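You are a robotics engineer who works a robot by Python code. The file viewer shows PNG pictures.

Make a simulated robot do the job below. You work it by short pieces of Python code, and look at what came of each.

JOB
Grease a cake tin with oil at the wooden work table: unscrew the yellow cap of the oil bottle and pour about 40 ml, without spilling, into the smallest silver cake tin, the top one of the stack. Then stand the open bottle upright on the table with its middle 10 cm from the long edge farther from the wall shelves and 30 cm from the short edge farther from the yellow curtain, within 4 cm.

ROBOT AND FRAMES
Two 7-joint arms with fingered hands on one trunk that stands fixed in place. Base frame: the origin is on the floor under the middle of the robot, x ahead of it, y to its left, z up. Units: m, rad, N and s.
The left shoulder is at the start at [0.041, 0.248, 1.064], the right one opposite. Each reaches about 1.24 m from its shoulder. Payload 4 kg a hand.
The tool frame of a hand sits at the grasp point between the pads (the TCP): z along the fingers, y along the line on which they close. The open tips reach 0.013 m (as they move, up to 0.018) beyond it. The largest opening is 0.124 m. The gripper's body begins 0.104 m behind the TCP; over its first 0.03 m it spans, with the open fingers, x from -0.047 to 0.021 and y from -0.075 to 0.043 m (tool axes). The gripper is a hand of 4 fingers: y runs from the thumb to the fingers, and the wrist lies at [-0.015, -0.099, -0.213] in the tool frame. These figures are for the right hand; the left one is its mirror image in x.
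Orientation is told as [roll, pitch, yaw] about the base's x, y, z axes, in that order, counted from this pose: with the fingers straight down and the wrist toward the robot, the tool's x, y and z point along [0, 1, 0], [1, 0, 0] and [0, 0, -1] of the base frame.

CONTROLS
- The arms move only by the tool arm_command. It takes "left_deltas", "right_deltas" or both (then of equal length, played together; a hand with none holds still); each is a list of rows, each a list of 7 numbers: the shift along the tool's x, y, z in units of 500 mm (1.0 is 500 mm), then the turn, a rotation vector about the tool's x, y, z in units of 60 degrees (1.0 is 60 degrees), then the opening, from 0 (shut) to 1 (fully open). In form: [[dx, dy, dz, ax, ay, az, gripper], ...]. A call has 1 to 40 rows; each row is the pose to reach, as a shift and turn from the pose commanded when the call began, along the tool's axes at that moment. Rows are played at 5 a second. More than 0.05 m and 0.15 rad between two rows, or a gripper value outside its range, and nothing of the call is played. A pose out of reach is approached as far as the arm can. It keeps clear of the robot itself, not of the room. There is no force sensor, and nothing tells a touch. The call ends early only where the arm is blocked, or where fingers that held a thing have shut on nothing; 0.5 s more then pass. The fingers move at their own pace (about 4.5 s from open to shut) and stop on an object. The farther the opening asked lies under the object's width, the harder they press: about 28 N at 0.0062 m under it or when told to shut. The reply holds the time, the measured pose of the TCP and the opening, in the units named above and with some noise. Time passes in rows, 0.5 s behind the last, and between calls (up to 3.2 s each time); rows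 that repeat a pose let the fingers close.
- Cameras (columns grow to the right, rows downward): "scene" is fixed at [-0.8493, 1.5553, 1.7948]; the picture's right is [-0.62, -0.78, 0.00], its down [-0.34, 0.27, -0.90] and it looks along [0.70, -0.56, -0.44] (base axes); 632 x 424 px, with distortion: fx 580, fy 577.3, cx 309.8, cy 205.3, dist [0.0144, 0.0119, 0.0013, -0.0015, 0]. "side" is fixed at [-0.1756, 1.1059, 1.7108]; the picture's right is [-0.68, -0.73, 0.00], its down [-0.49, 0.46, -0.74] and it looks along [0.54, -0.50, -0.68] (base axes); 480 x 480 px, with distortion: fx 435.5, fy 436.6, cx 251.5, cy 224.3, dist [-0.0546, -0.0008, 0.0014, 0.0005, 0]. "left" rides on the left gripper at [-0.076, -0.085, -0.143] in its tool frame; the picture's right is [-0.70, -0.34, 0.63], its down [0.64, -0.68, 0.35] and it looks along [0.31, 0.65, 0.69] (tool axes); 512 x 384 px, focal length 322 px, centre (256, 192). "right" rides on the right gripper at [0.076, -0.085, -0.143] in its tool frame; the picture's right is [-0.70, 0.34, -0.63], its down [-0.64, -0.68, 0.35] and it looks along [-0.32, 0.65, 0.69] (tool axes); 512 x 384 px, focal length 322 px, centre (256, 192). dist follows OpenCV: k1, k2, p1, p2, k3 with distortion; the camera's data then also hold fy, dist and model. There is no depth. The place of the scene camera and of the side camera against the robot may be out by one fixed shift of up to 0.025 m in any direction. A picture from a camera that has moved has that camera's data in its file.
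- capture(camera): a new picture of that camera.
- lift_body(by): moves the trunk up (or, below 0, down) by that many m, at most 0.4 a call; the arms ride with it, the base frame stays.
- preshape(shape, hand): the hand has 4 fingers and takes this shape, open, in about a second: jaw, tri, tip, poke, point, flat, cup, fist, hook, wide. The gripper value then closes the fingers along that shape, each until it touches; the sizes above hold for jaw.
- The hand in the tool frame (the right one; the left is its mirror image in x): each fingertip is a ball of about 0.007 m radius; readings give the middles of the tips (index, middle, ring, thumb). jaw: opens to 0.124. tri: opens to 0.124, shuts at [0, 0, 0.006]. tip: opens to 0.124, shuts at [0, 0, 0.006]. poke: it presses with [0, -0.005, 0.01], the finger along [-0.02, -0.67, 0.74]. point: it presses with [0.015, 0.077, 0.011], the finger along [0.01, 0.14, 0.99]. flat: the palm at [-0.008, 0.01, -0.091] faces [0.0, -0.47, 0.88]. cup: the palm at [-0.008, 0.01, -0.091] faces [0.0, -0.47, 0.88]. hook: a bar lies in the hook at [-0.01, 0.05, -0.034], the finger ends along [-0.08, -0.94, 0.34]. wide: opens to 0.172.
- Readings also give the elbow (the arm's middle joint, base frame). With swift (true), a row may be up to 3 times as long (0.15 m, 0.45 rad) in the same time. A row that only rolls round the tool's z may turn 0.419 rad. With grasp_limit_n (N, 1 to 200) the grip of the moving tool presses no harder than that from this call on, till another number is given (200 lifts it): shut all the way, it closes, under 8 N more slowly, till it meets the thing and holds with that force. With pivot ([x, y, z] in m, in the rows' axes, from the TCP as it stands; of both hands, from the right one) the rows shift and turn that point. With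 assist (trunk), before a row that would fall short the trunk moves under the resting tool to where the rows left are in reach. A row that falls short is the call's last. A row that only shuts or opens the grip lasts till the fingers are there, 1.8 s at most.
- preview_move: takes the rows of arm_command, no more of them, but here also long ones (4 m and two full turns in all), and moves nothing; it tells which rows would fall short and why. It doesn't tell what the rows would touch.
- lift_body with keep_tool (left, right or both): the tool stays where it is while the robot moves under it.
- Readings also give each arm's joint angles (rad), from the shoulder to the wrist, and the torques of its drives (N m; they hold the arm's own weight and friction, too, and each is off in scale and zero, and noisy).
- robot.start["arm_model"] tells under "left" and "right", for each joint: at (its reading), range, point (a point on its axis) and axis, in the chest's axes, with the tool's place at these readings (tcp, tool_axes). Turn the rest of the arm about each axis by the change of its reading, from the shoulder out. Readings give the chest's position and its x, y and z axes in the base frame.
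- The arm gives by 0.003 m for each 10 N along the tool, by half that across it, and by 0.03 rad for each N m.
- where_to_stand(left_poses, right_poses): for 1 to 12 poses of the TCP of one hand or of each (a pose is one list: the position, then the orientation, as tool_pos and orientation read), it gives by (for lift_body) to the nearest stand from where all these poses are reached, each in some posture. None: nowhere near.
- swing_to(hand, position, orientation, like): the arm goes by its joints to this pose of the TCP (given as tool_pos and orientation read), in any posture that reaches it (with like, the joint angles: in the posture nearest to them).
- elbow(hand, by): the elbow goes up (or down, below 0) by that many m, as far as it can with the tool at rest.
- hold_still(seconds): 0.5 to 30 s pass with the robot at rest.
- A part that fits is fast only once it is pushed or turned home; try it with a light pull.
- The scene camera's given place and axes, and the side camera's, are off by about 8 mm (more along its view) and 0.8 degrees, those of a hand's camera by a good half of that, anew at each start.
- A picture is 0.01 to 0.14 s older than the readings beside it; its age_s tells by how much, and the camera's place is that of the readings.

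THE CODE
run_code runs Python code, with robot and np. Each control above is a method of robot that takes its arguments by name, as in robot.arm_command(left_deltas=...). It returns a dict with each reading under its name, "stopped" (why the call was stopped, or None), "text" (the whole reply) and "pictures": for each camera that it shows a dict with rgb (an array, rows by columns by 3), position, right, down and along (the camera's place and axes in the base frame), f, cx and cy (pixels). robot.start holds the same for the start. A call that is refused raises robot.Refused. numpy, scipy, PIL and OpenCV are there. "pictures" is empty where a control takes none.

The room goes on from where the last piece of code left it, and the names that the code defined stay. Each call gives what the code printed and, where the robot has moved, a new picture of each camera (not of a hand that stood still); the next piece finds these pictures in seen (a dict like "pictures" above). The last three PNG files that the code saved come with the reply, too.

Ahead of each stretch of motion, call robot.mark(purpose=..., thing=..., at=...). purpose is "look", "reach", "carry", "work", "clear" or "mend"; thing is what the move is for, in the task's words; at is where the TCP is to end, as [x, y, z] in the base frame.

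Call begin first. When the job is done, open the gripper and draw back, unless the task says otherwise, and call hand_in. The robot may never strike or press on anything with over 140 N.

Request:
begin()

```text
The code runs in /workdir/runs/start0.
time_s: 0.0
left_tool_pos: [0.6078, 0.6302, 1.2465]
left_orientation: [-0.002, 0.0, 0.002]
left_gripper_width: 0.1236
left_shape: jaw
left_fingertips: [[-0.0083, 0.0686, 0.0055], [0.0088, 0.0688, 0.0051], [0.0258, 0.0702, -0.0007], [-0.0004, -0.0688, 0.0005]]
left_joint angles: [1.527, 1.15, -0.361, 1.669, 1.271, -1.991, 0.255]
left_joint torques: [23.82, 6.58, 10.23, 1.85, -0.21, 1.16, 0.11]
left_elbow: [0.2682, 0.7181, 1.0547]
right_tool_pos: [0.628, 0.0897, 1.261]
right_orientation: [-0.004, 0.002, -0.001]
right_gripper_width: 0.1235
right_shape: jaw
right_fingertips: [[0.0076, 0.0688, 0.0048], [-0.0095, 0.0688, 0.0051], [-0.0262, 0.0694, 0.0], [0.0002, -0.0691, 0.0011]]
right_joint angles: [2.307, 0.346, -1.414, 1.719, -1.611, 1.71, -1.773]
right_joint torques: [36.18, 1.55, 17.88, -10.06, -0.84, -0.16, 0.11]
right_elbow: [0.4576, -0.3915, 1.3461]
trunk travel left (down, up): [-0.227, 0.25]
chest position: [0.007, 0.0042, 1.0671]
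chest axes: [[0.9879, -0.0006, -0.155], [0.0, 1.0, -0.0037], [0.155, 0.0037, 0.9879]]
at 0 s; pictures: scene, right, left, side
```

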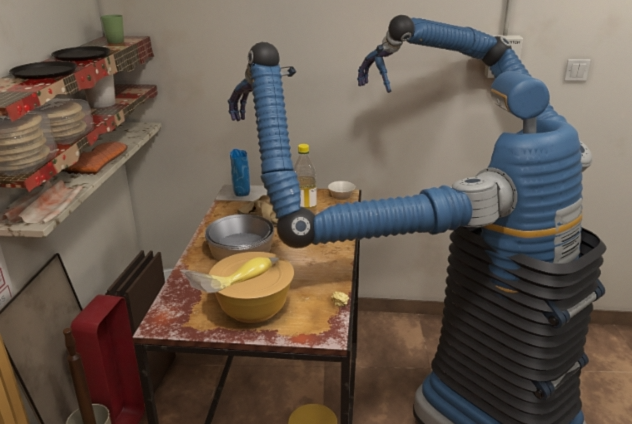

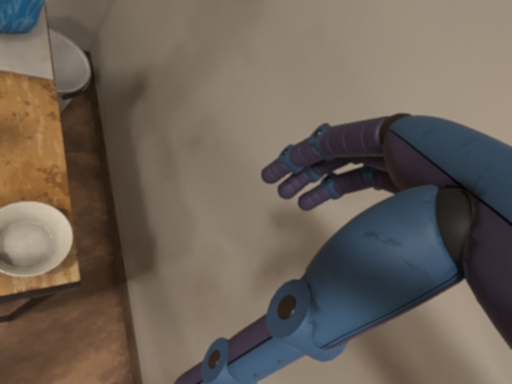

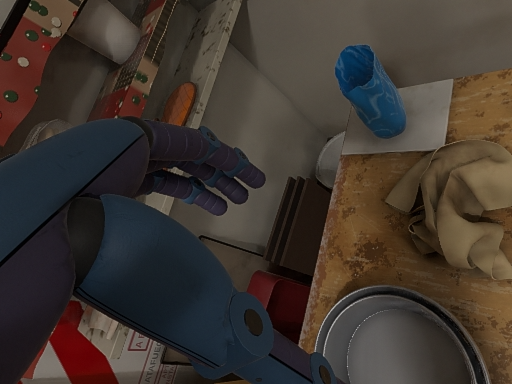

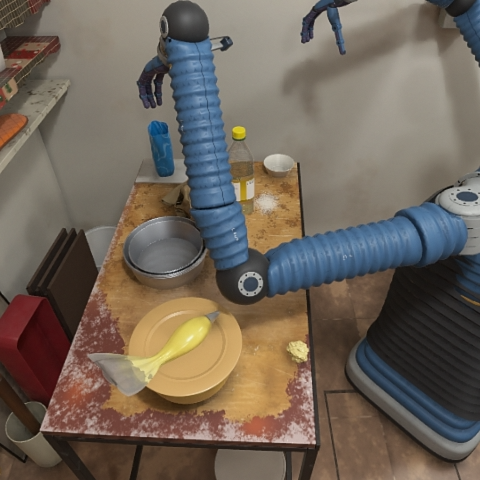

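```python
import cv2, json
from PIL import Image
S=robot.start
print(S.keys())
for k,p in S['pictures'].items():
    print(k,{a:(b if a!='rgb' else b.shape) for a,b in p.items()})
print(json.dumps(S['arm_model'],default=lambda o:np.array(o).tolist()))
def save(img,name,box=None,s=3):
    im=Image.fromarray(np.array(img).astype(np.uint8))
    if box: im=im.crop(box)
    im=im.resize((int(im.width*s),int(im.height*s)),Image.BICUBIC)
    im.save(name)
P0=S['pictures']
save(P0['scene']['rgb'],'a.png',None,2.5)
save(P0['side']['rgb'],'b.png',None,3)
```

```text
dict_keys(['stopped', 'text', 'time_s', 'left_tool_pos', 'left_orientation', 'left_gripper_width', 'left_shape', 'left_fingertips', 'left_joint angles', 'left_joint torques', 'left_elbow', 'right_tool_pos', 'right_orientation', 'right_gripper_width', 'right_shape', 'right_fingertips', 'right_joint angles', 'right_joint torques', 'right_elbow', 'trunk travel left (down, up)', 'chest position', 'chest axes', 'pictures', 'arm_model'])
scene {'position': array([-0.8493,  1.5553,  1.7948]), 'right': array([-0.6209, -0.7839,  0.    ]), 'down': array([-0.3449,  0.2732, -0.898 ]), 'along': array([ 0.7039, -0.5576, -0.4399]), 'f': 580.0, 'cx': 309.8, 'cy': 205.3, 'fy': 577.3, 'dist': array([ 0.0144,  0.0119,  0.0013, -0.0015,  0.    ]), 'model': 'radial', 'age_s': 0.073, 'rgb': (424, 632, 3)}
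right {'position': array([0.5433, 0.1675, 1.4026]), 'right': array([ 0.3375, -0.6957,  0.6341]), 'down': array([-0.6825, -0.6448, -0.3442]), 'along': array([ 0.6483, -0.3166, -0.6925]), 'f': 322.4, 'cx': 256.0, 'cy': 192.0, 'age_s': 0.063, 'rgb': (384, 512, 3)}
left {'position': array([0.5235, 0.553 , 1.3878]), 'right': array([-0.3368, -0.6976, -0.6323]), 'down': array([-0.682 ,  0.6438, -0.347 ]), 'along': array([ 0.6493,  0.3144, -0.6926]), 'f': 322.4, 'cx': 256.0, 'cy': 192.0, 'age_s': 0.093, 'rgb': (384, 512, 3)}
side {'position': array([-0.1756,  1.1059,  1.7108]), 'right': array([-0.6811, -0.7322,  0.    ]), 'down': array([-0.495 ,  0.4605, -0.7368]), 'along': array([ 0.5395, -0.5019, -0.6761]), 'f': 435.5, 'cx': 251.5, 'cy': 224.3, 'fy': 436.6, 'dist': array([-0.0546, -0.0008,  0.0014,  0.0005,  0.    ]), 'model': 'radial', 'age_s': 0.088, 'rgb': (480, 480, 3)}
{"left": {"at": [1.52699, 1.15087, -0.36181, 1.66853, 1.27147, -1.99107, 0.25569], "range": [[-1.15192, 2.96706], [-0.40143, 2.56563], [-2.56563, 2.56563], [0.03491, 2.51327], [-2.86234, 2.86234], [-2.00713, 2.00713], [-3.00197, 3.00197]], "point": [[0.0344, 0.1588, 0.002], [0.0344, 0.2441, 0.0023], [0.0979, 0.3866, 0.0004], [0.2591, 0.7137, 0.0295], [0.3241, 0.7101, 0.1734], [0.4279, 0.6331, 0.4731], [0.4675, 0.6335, 0.435]], "axis": [[0.0006, -1.0, -0.0037], [0.039, -0.0037, 0.9992], [-0.4069, -0.9134, 0.0125], [0.8398, -0.3794, -0.3884], [-0.3181, 0.2359, -0.9182], [-0.1727, -0.9668, -0.1885], [-0.7213, -0.0062, 0.6926]], "slides": [false, false, false, false, false, false, false], "tcp": [0.5597, 0.6197, 0.2783], "tool_axes": [[-0.0025, 1.0, 0.0064], [0.9872, 0.0014, 0.1593], [0.1593, 0.0067, -0.9872]]}, "right": {"at": [2.30698, 0.3447, -1.41424, 1.71897, -1.61076, 1.71095, -1.77273], "range": [[-1.15192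, 2.96706], [-0.40143, 2.56563], [-2.56563, 2.56563], [0.03491, 2.51327], [-2.86234, 2.86234], [-2.00713, 2.00713], [-3.00197, 3.00197]], "point": [[0.0346, -0.1667, 0.0008], [0.0347, -0.252, 0.0005], [0.143, -0.305, 0.0994], [0.401, -0.3948, 0.3428], [0.4325, -0.2533, 0.4054], [0.4443, 0.0628, 0.4858], [0.484, 0.0631, 0.4477]], "axis": [[0.0006, -1.0, -0.0037], [0.675, 0.0031, -0.7378], [0.6946, -0.3399, 0.634], [-0.7055, -0.1498, 0.6927], [0.0363, 0.9685, 0.2464], [-0.6789, 0.2048, -0.7051], [0.721, 0.0049, -0.6929]], "slides": [false, false, false, false, false, false, false], "tcp": [0.576, 0.0791, 0.2911], "tool_axes": [[-0.0006, 1.0, 0.0065], [0.9873, -0.0005, 0.1589], [0.1589, 0.0065, -0.9873]]}}
at 0 s; pictures: a.png, b.png
```

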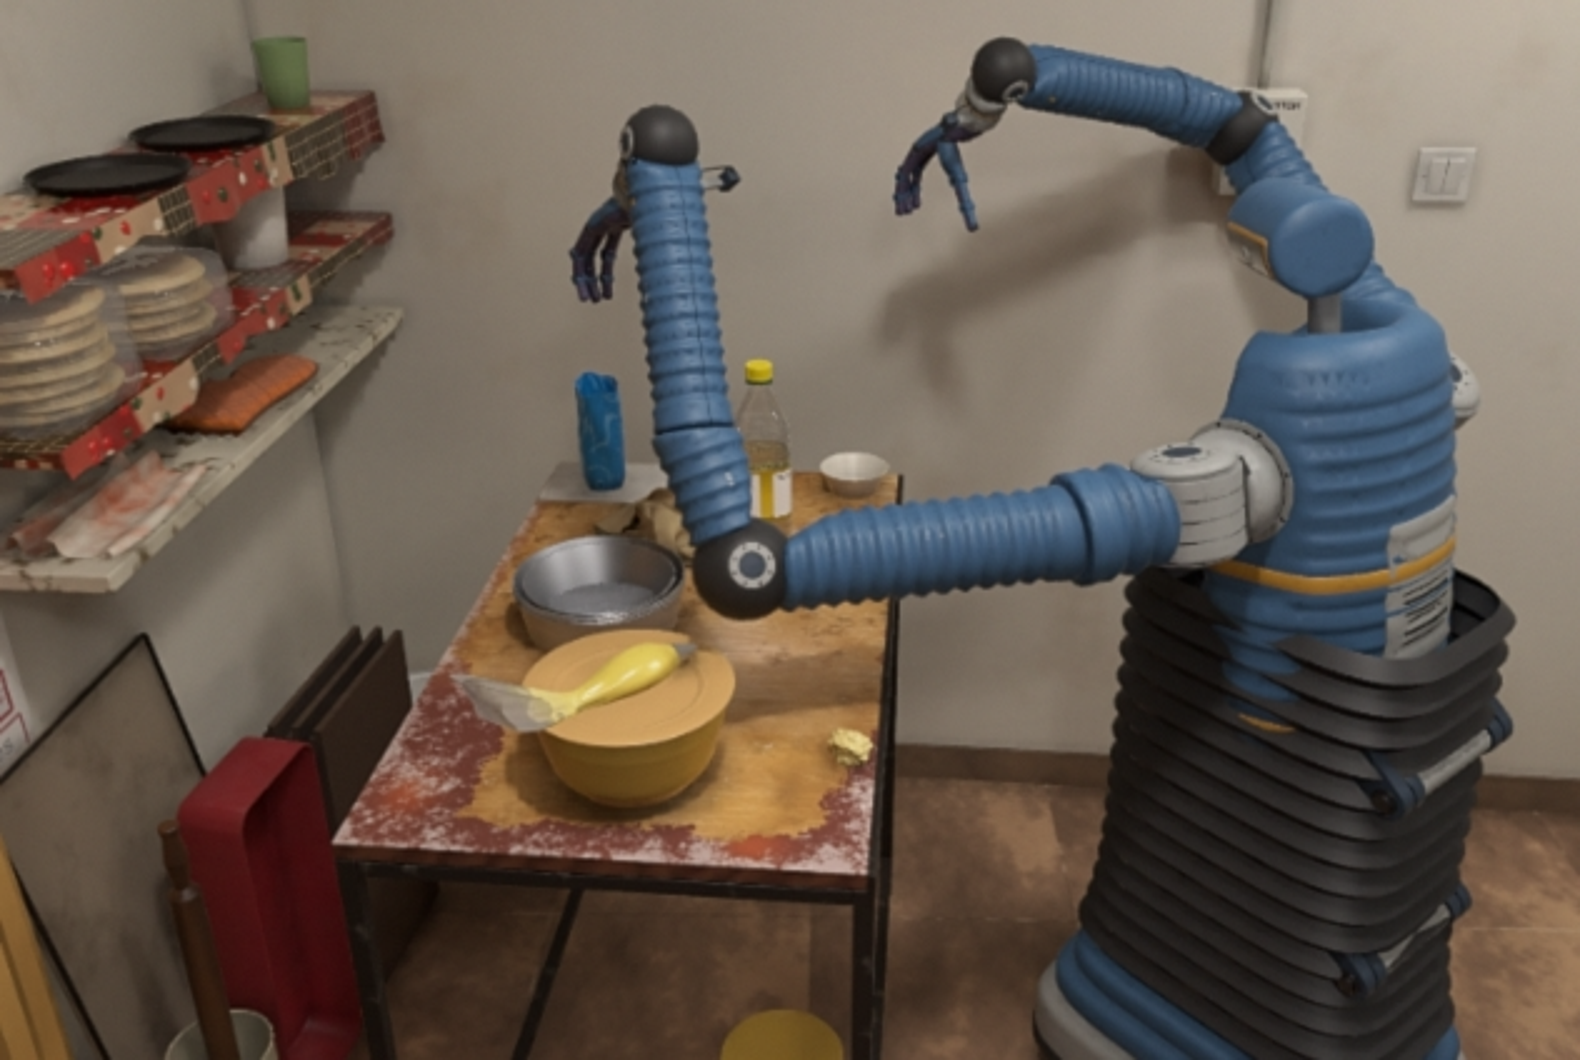

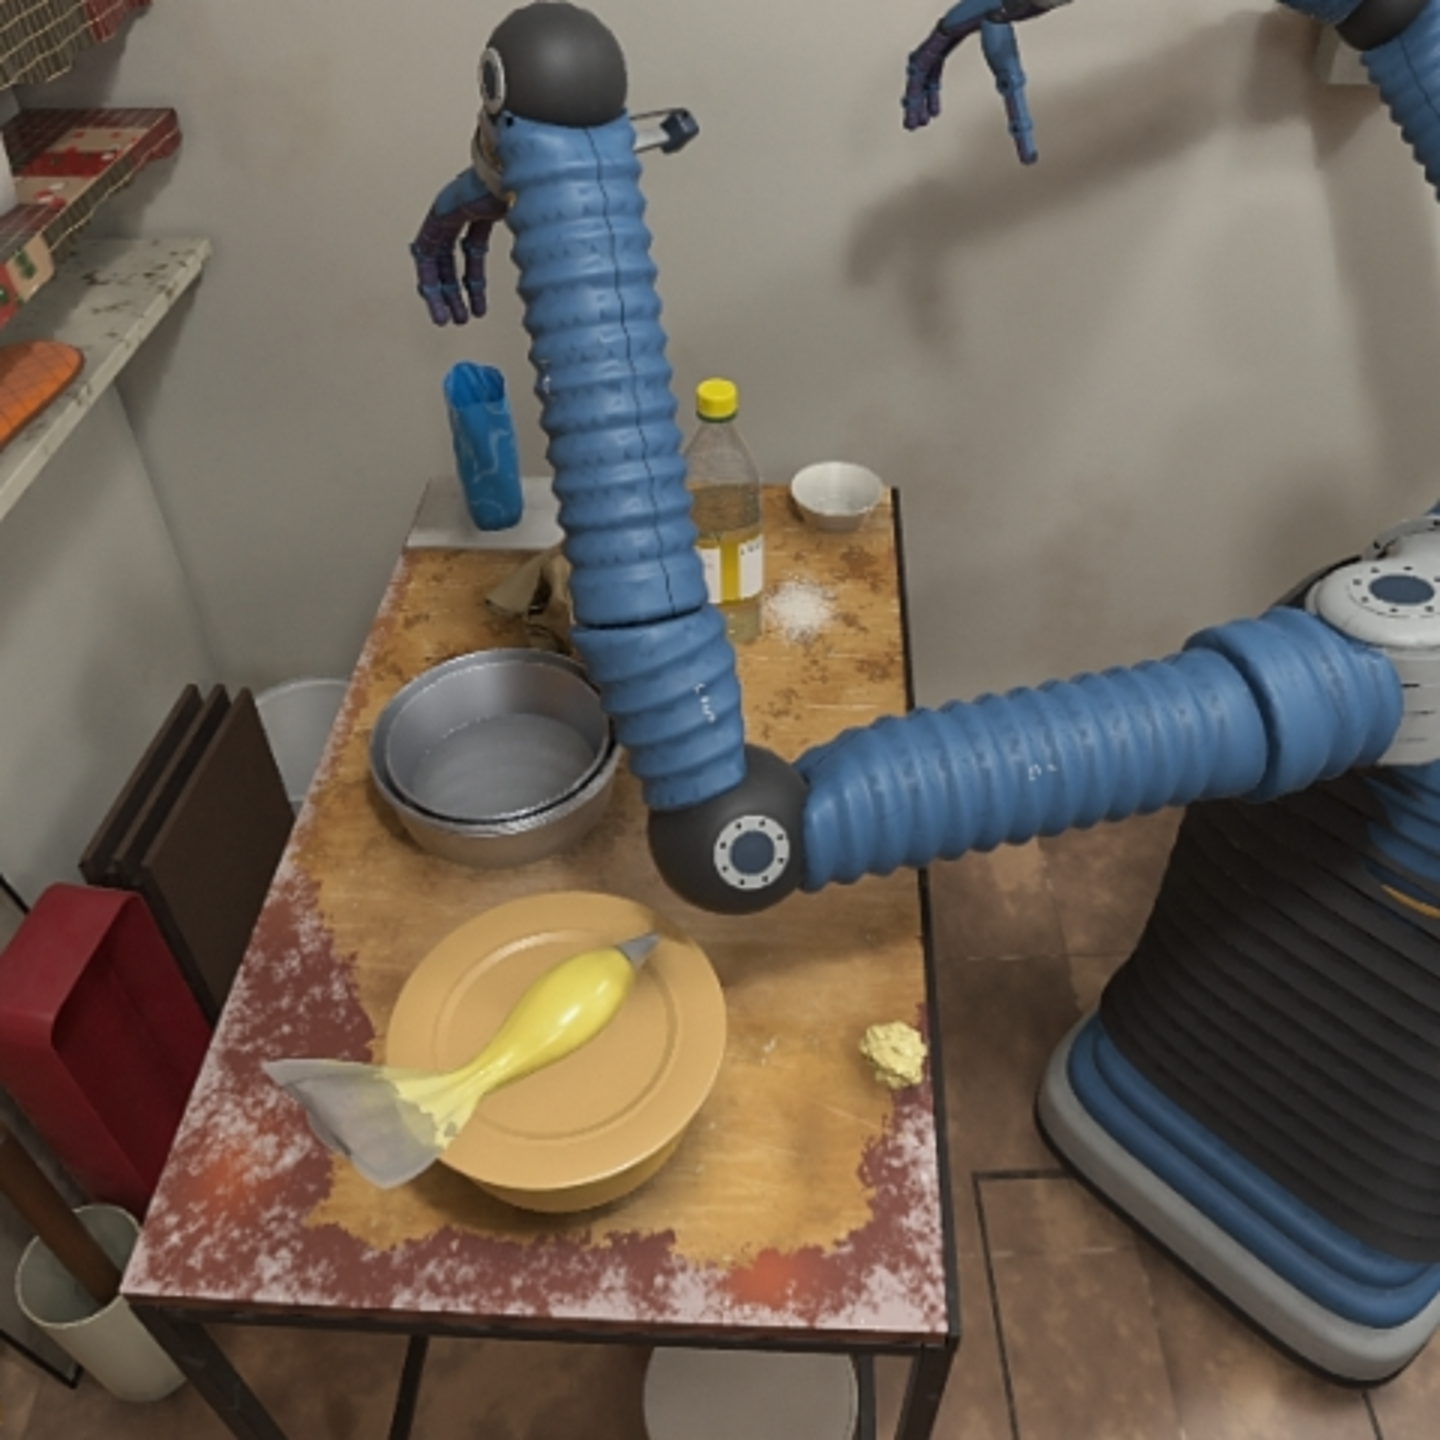

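```python
from scipy.spatial.transform import Rotation as Rot
def Kd(p):
    K=np.array([[p['f'],0,p['cx']],[0,p.get('fy',p['f']),p['cy']],[0,0,1.]])
    d=np.array(p.get('dist',np.zeros(5)),float)
    return K,d
def Rc(p): return np.array([p['right'],p['down'],p['along']],float)
def ray(p,uv):
    K,d=Kd(p)
    n=cv2.undistortPoints(np.array([[uv]],float),K,d)[0,0]
    v=Rc(p).T@np.array([n[0],n[1],1]); return np.array(p['position'],float),v/np.linalg.norm(v)
def proj(p,X):
    K,d=Kd(p); X=np.atleast_2d(np.array(X,float))
    c=(X-p['position'])@Rc(p).T
    uv,_=cv2.projectPoints(c,np.zeros(3),np.zeros(3),K,d); return uv[:,0,:].squeeze()
def tri(*obs):
    A=np.zeros((3,3));b=np.zeros(3);rs=[]
    for p,uv in obs:
        o,v=ray(p,uv);M=np.eye(3)-np.outer(v,v);A+=M;b+=M@o;rs.append((o,v))
    X=np.linalg.solve(A,b)
    return X,[float(np.linalg.norm(np.cross(X-o,v))) for o,v in rs]
def onz(p,uv,z):
    o,v=ray(p,uv);return o+v*(z-o[2])/v[2]
def crop(img,name,box,s=8,grid=10):
    im=Image.fromarray(np.array(img).astype(np.uint8)).crop(box)
    im=np.array(im.resize((int(im.width*s),int(im.height*s)),Image.BICUBIC)).copy()
    if grid:
        for u in range((box[0]//grid+1)*grid,box[2],grid):
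            x=int((u-box[0]+.5)*s); cv2.line(im,(x,0),(x,8),(0,255,0),1); cv2.putText(im,str(u),(x-12,20),0,0.4,(0,255,0),1)
            for v in range((box[1]//grid+1)*grid,box[3],grid):
                cv2.circle(im,(x,int((v-box[1]+.5)*s)),1,(0,255,0),-1)
        for v in range((box[1]//grid+1)*grid,box[3],grid):
            y=int((v-box[1]+.5)*s); cv2.line(im,(0,y),(8,y),(0,255,0),1); cv2.putText(im,str(v),(10,y+4),0,0.4,(0,255,0),1)
    if name: Image.fromarray(im).save(name)
    return im
def avg(cam,n=6):
    ps=[robot.capture(camera=cam)['pictures'][cam] for _ in range(n)]
    p=dict(ps[-1]); p['rgb']=np.mean([q['rgb'].astype(float) for q in ps],0).round().astype(np.uint8); return p
A0={c:avg(c) for c in ['scene','side','left','right']}
crop(A0['scene']['rgb'],'a.png',(195,130,375,270),7)
crop(A0['side']['rgb'],'b.png',(110,105,320,300),6)
save(np.hstack([A0['left']['rgb'],A0['right']['rgb']]),'c.png',None,1.8)
```

```text
at 0 s; pictures: a.png, b.png, c.png
```

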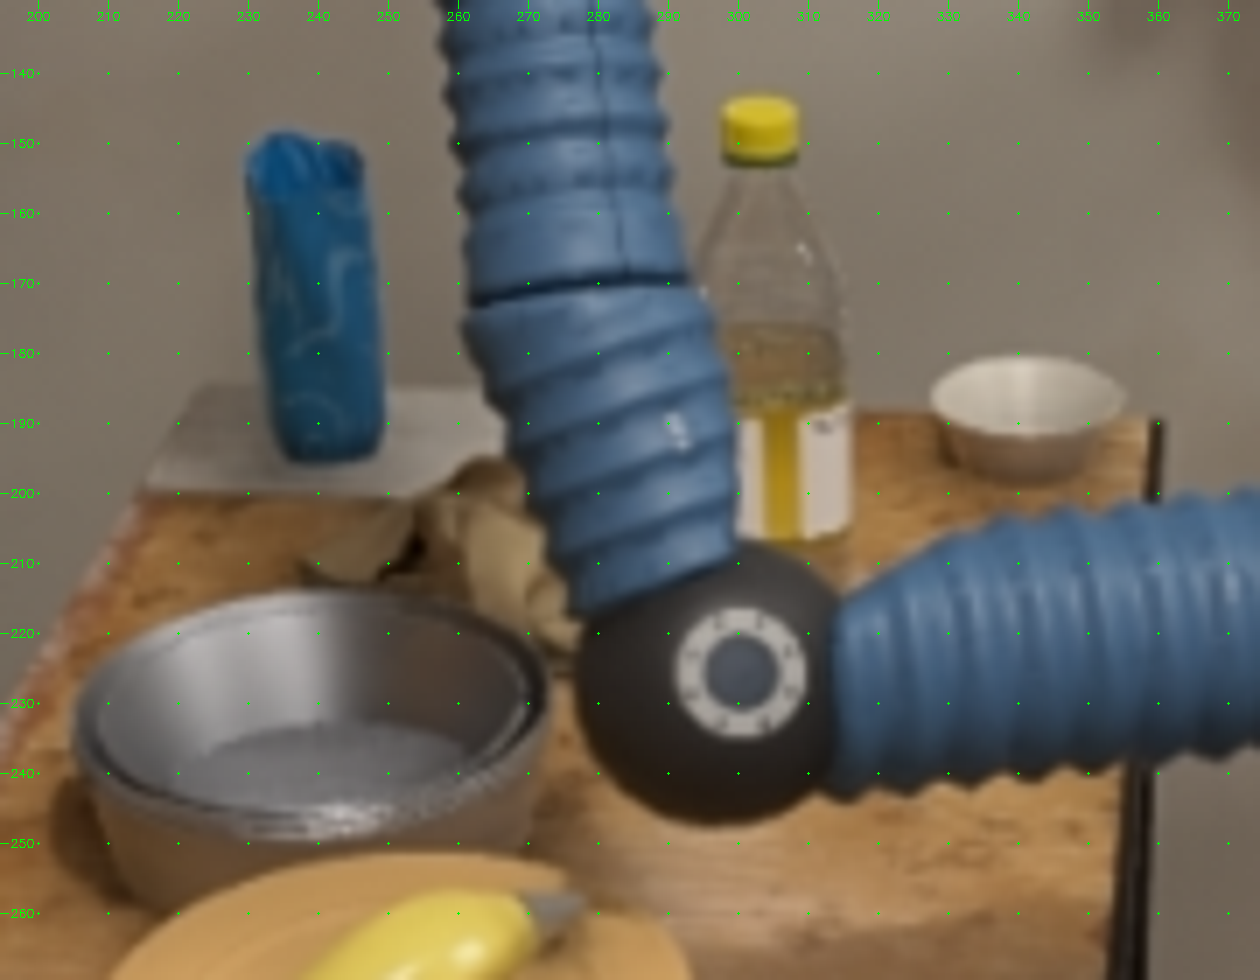

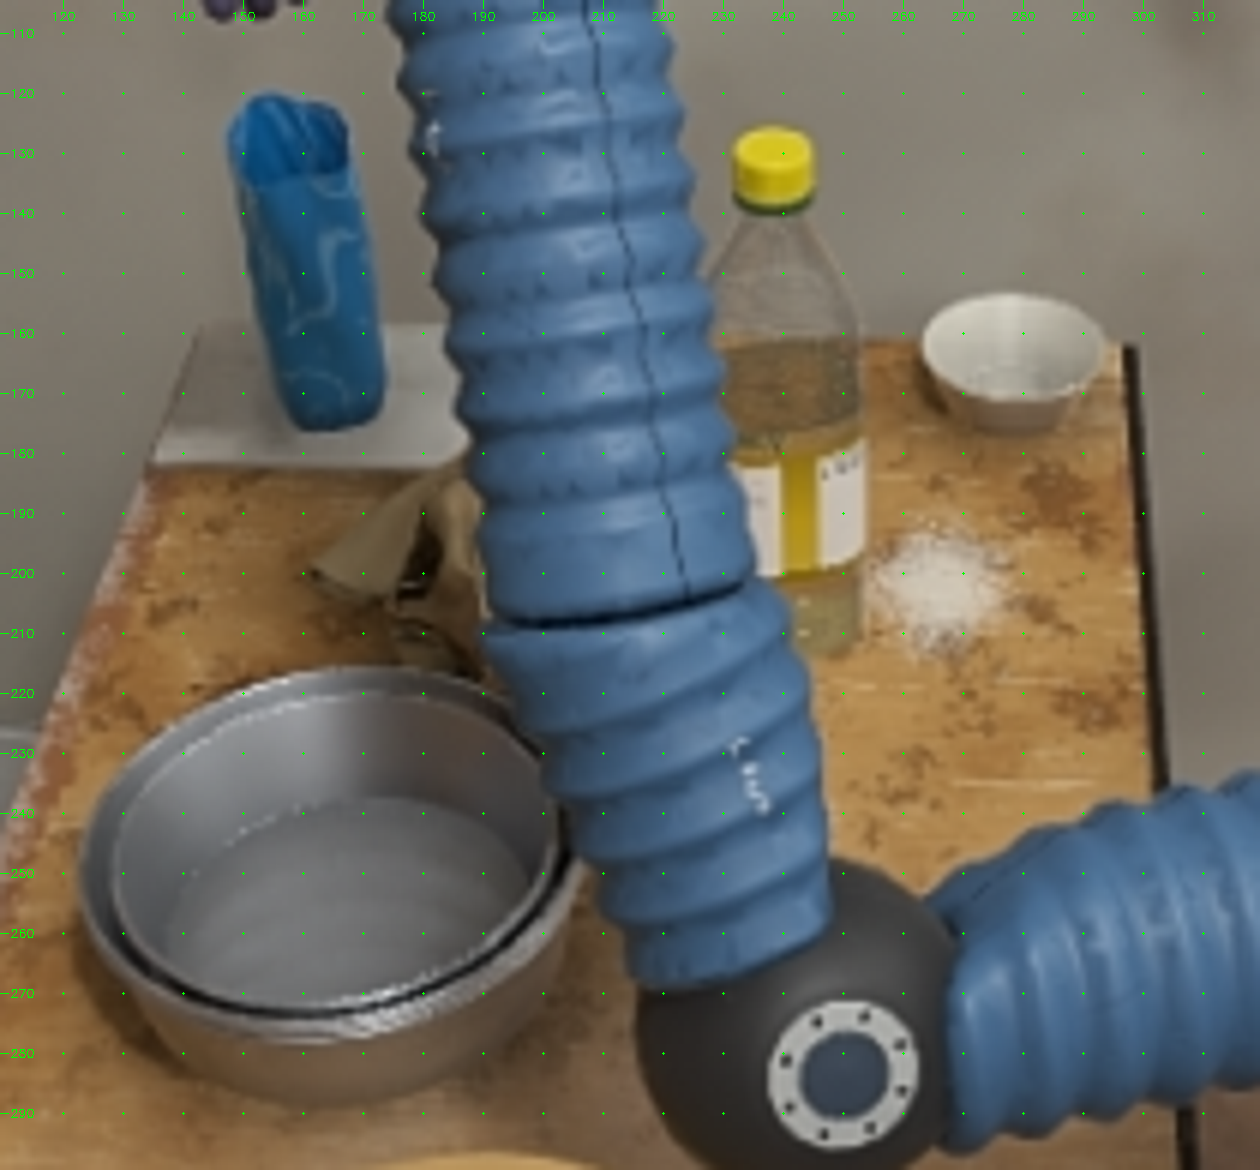

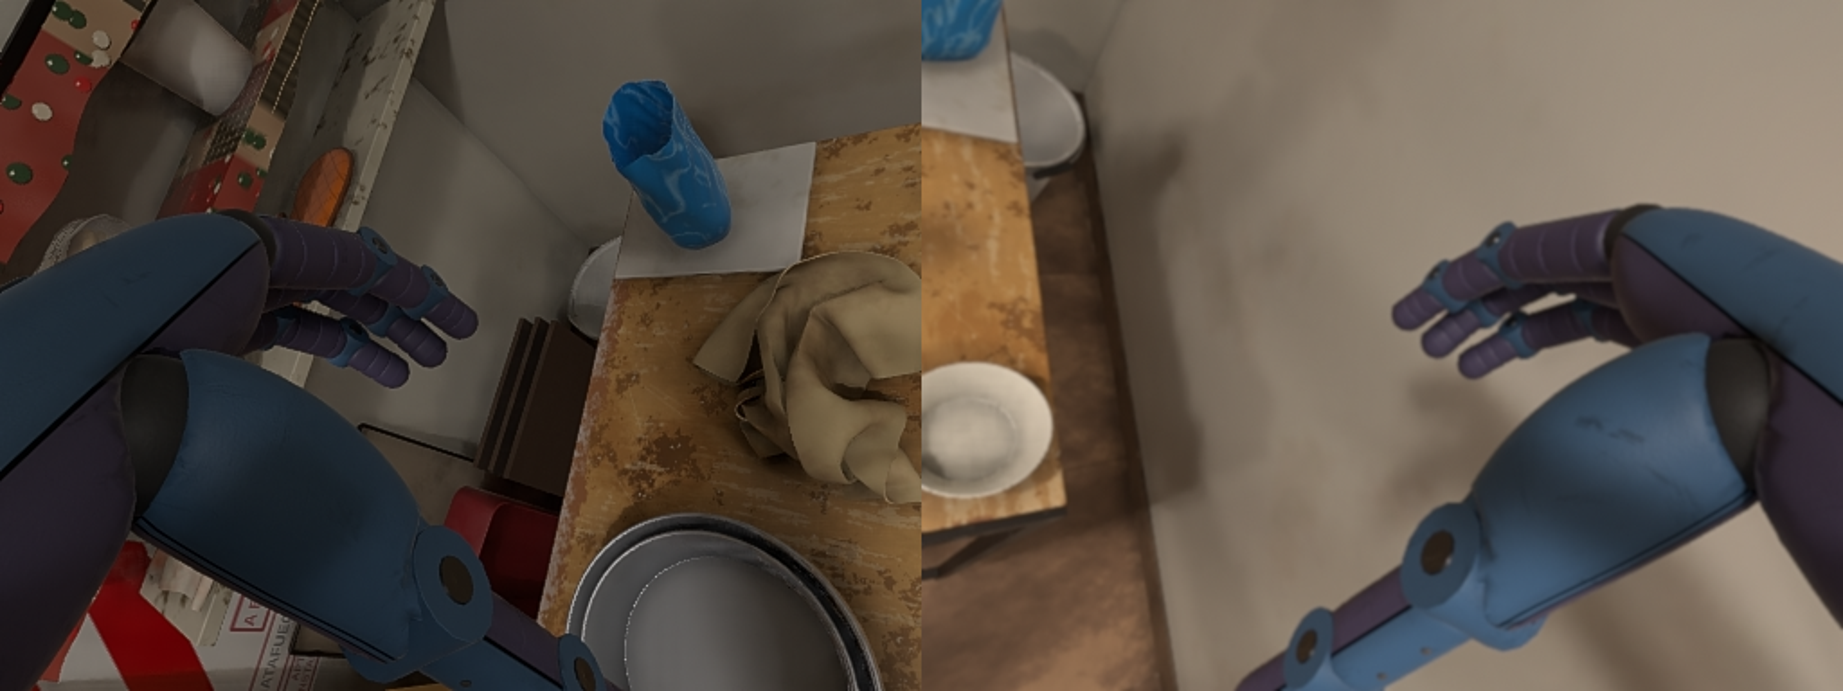

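```python
R0=np.array([[0,1,0],[1,0,0],[0,0,-1.]]).T
def Rof(o): return Rot.from_euler('xyz',o).as_matrix()@R0
def ori(R): return Rot.from_matrix(R@R0.T).as_euler('xyz')
def tips(st,h):
    return np.array(st[h+'_tool_pos'])+np.array(st[h+'_fingertips'])@Rof(st[h+'_orientation']).T
def crop_pts(p,box,pts,s=8,grid=10):
    im=crop(p['rgb'],None,box,s,grid)
    for uv in np.atleast_2d(proj(p,pts)):
        cv2.circle(im,(int((uv[0]-box[0]+.5)*s),int((uv[1]-box[1]+.5)*s)),3,(255,0,0),-1)
    return im
T=np.vstack([tips(S,'left'),tips(S,'right')])
for c in ['scene','side']: print(c,proj(A0[c],T).round(1).tolist(),proj(A0[c],[S['left_elbow'],S['right_elbow']]))
print(proj(A0['left'],T[:4]),proj(A0['right'],T[4:]))
a=np.hstack([crop_pts(A0['scene'],(215,85,265,135),T,14),crop_pts(A0['scene'],(348,55,398,105),T,14)])
b=np.hstack([crop_pts(A0['side'],(125,75,175,125),T,14),crop_pts(A0['side'],(297,15,347,65),T,14)])
Image.fromarray(np.vstack([a,b])).save('a.png')
Image.fromarray(np.hstack([crop_pts(A0['left'],(180,130,290,240),T[:4],7),crop_pts(A0['right'],(240,130,350,240),T[4:],7)])).save('b.png')
```

```text
scene [[241.7, 116.1], [237.0, 117.0], [232.0, 116.1], [264.2, 125.8], [359.4, 84.5], [362.8, 83.8], [366.0, 81.7], [387.6, 90.7]] [[295.99421045 223.75356025]
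 [498.03961133  53.32840326]]
side [[155.9, 97.7], [149.7, 99.9], [142.7, 99.8], [187.8, 117.7], [299.9, 36.0], [303.7, 34.7], [307.4, 31.7], [338.1, 46.7]] [[242.41173322 266.65348007]
 [461.09595041  -7.20573572]]
[[246.09016025 179.08950577]
 [229.03370454 194.62237193]
 [206.91588389 205.83460313]
 [331.40178364 406.28989586]] [[267.21455387 179.01559282]
 [283.4888904  194.99632365]
 [304.29485366 206.93749131]
 [180.60369257 405.71516643]]
at 0 s; pictures: a.png, b.png
```

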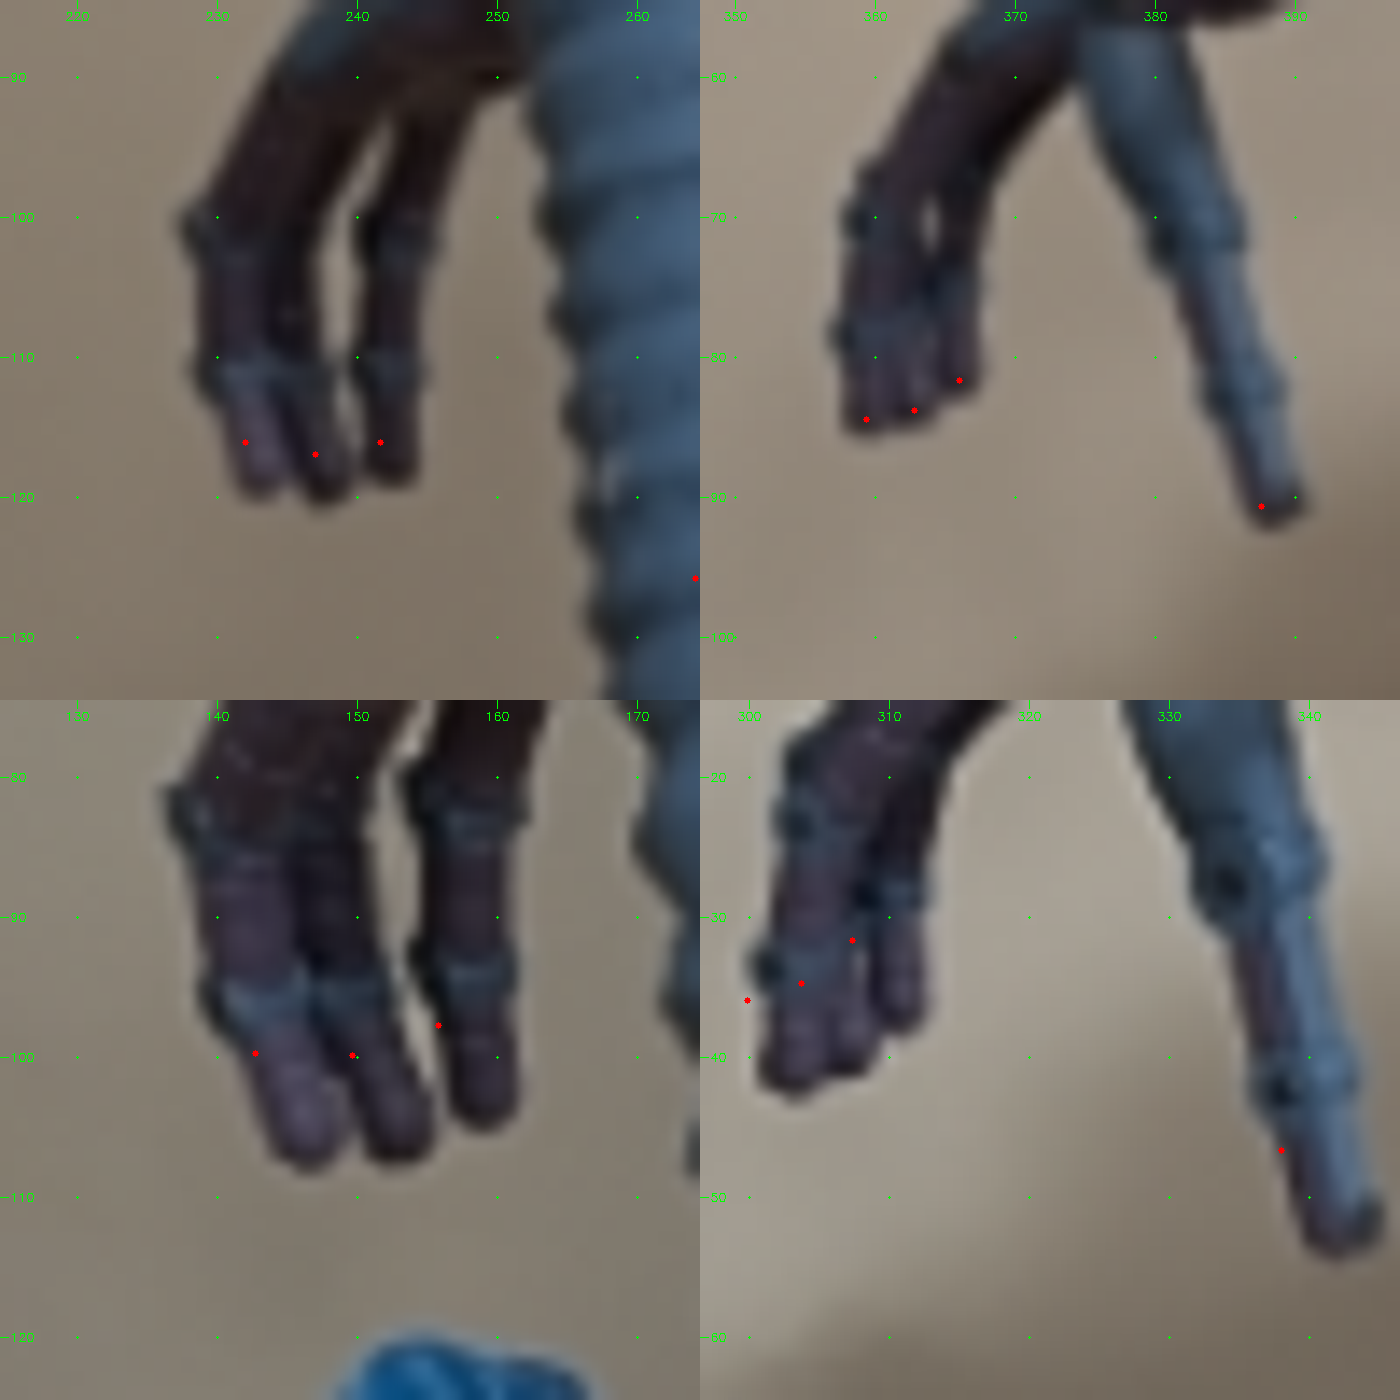

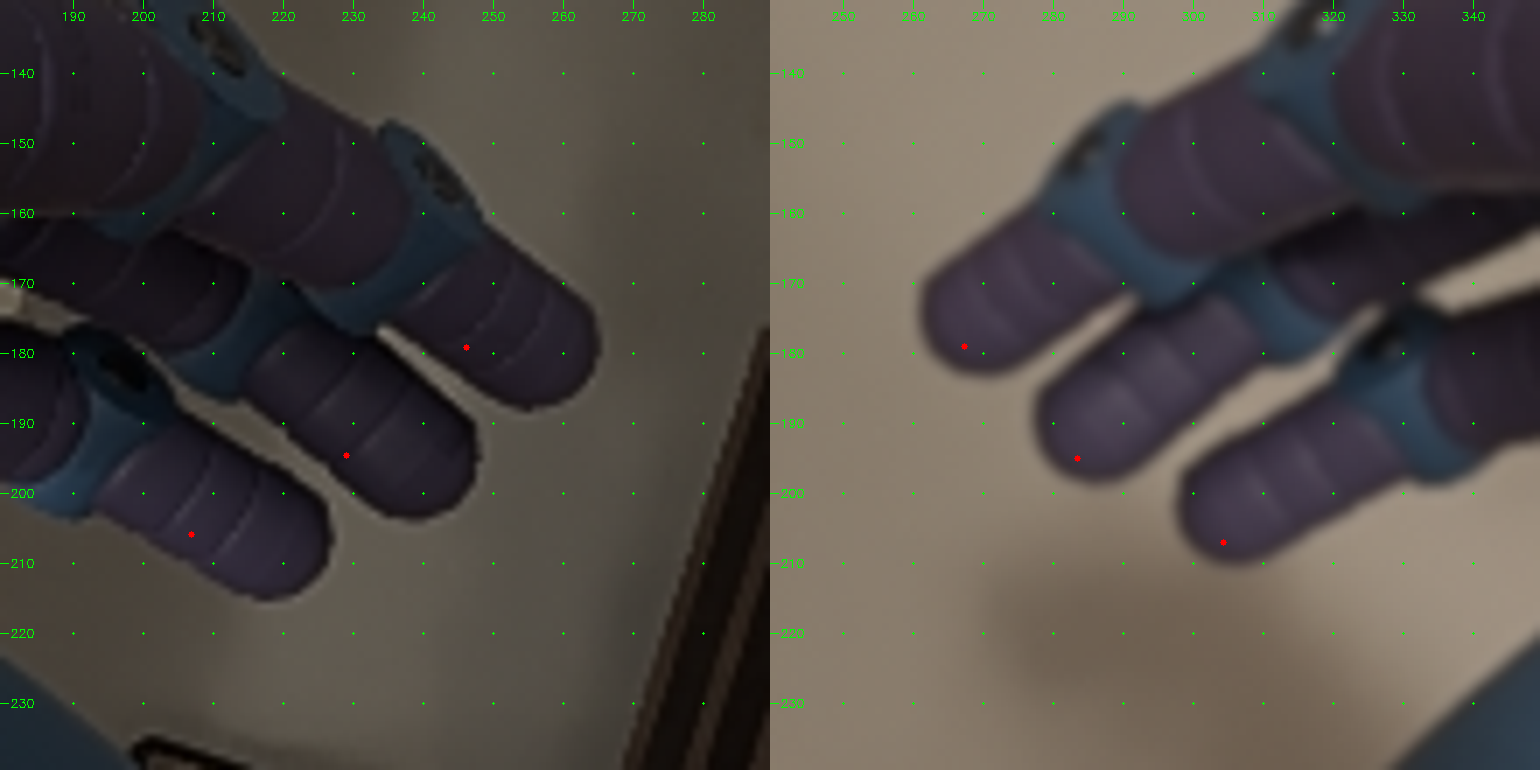

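```python
def tile(lst,name,s=12,half=16,cols=4,grid=5):
    ims=[]
    for p,(u,v) in lst:
        u=int(u);v=int(v)
        ims.append(crop(p['rgb'],None,(u-half,v-half,u+half,v+half),s,grid))
    while len(ims)%cols: ims.append(np.zeros_like(ims[0]))
    Image.fromarray(np.vstack([np.hstack(ims[i:i+cols]) for i in range(0,len(ims),cols)])).save(name)
sc,sd,L,Rr=A0['scene'],A0['side'],A0['left'],A0['right']
tile([(sc,(135,337)),(sd,(42,431)),(sc,(347,351)),(sd,(316,445)),
      (sc,(358,190)),(sd,(297,163)),(Rr,(79,281)),(Rr,(52,78)),
      (sc,(215,199)),(sd,(135,182)),(L,(342,154)),(L,(452,79)),
      (sc,(238,209)),(sd,(162,199)),(L,(386,201)),(L,(352,108))],'a.png',11)
tile([(sc,(160,124)),(sd,(69,81)),(sc,(58,254)),(L,(200,236)),
      (sc,(142,252)),(sd,(64,229)),(L,(290,178)),(L,(305,179)),
      (sc,(158,253)),(sd,(81,230)),(sc,(155,86)),(sd,(57,37)),
      (sd,(28,288)),(L,(264,256)),(sd,(47,298)),(sc,(110,292))],'b.png',11)
crop(Rr['rgb'],'c.png',(0,180,110,310),8)
```

```text
at 0 s; pictures: a.png, b.png, c.png
```

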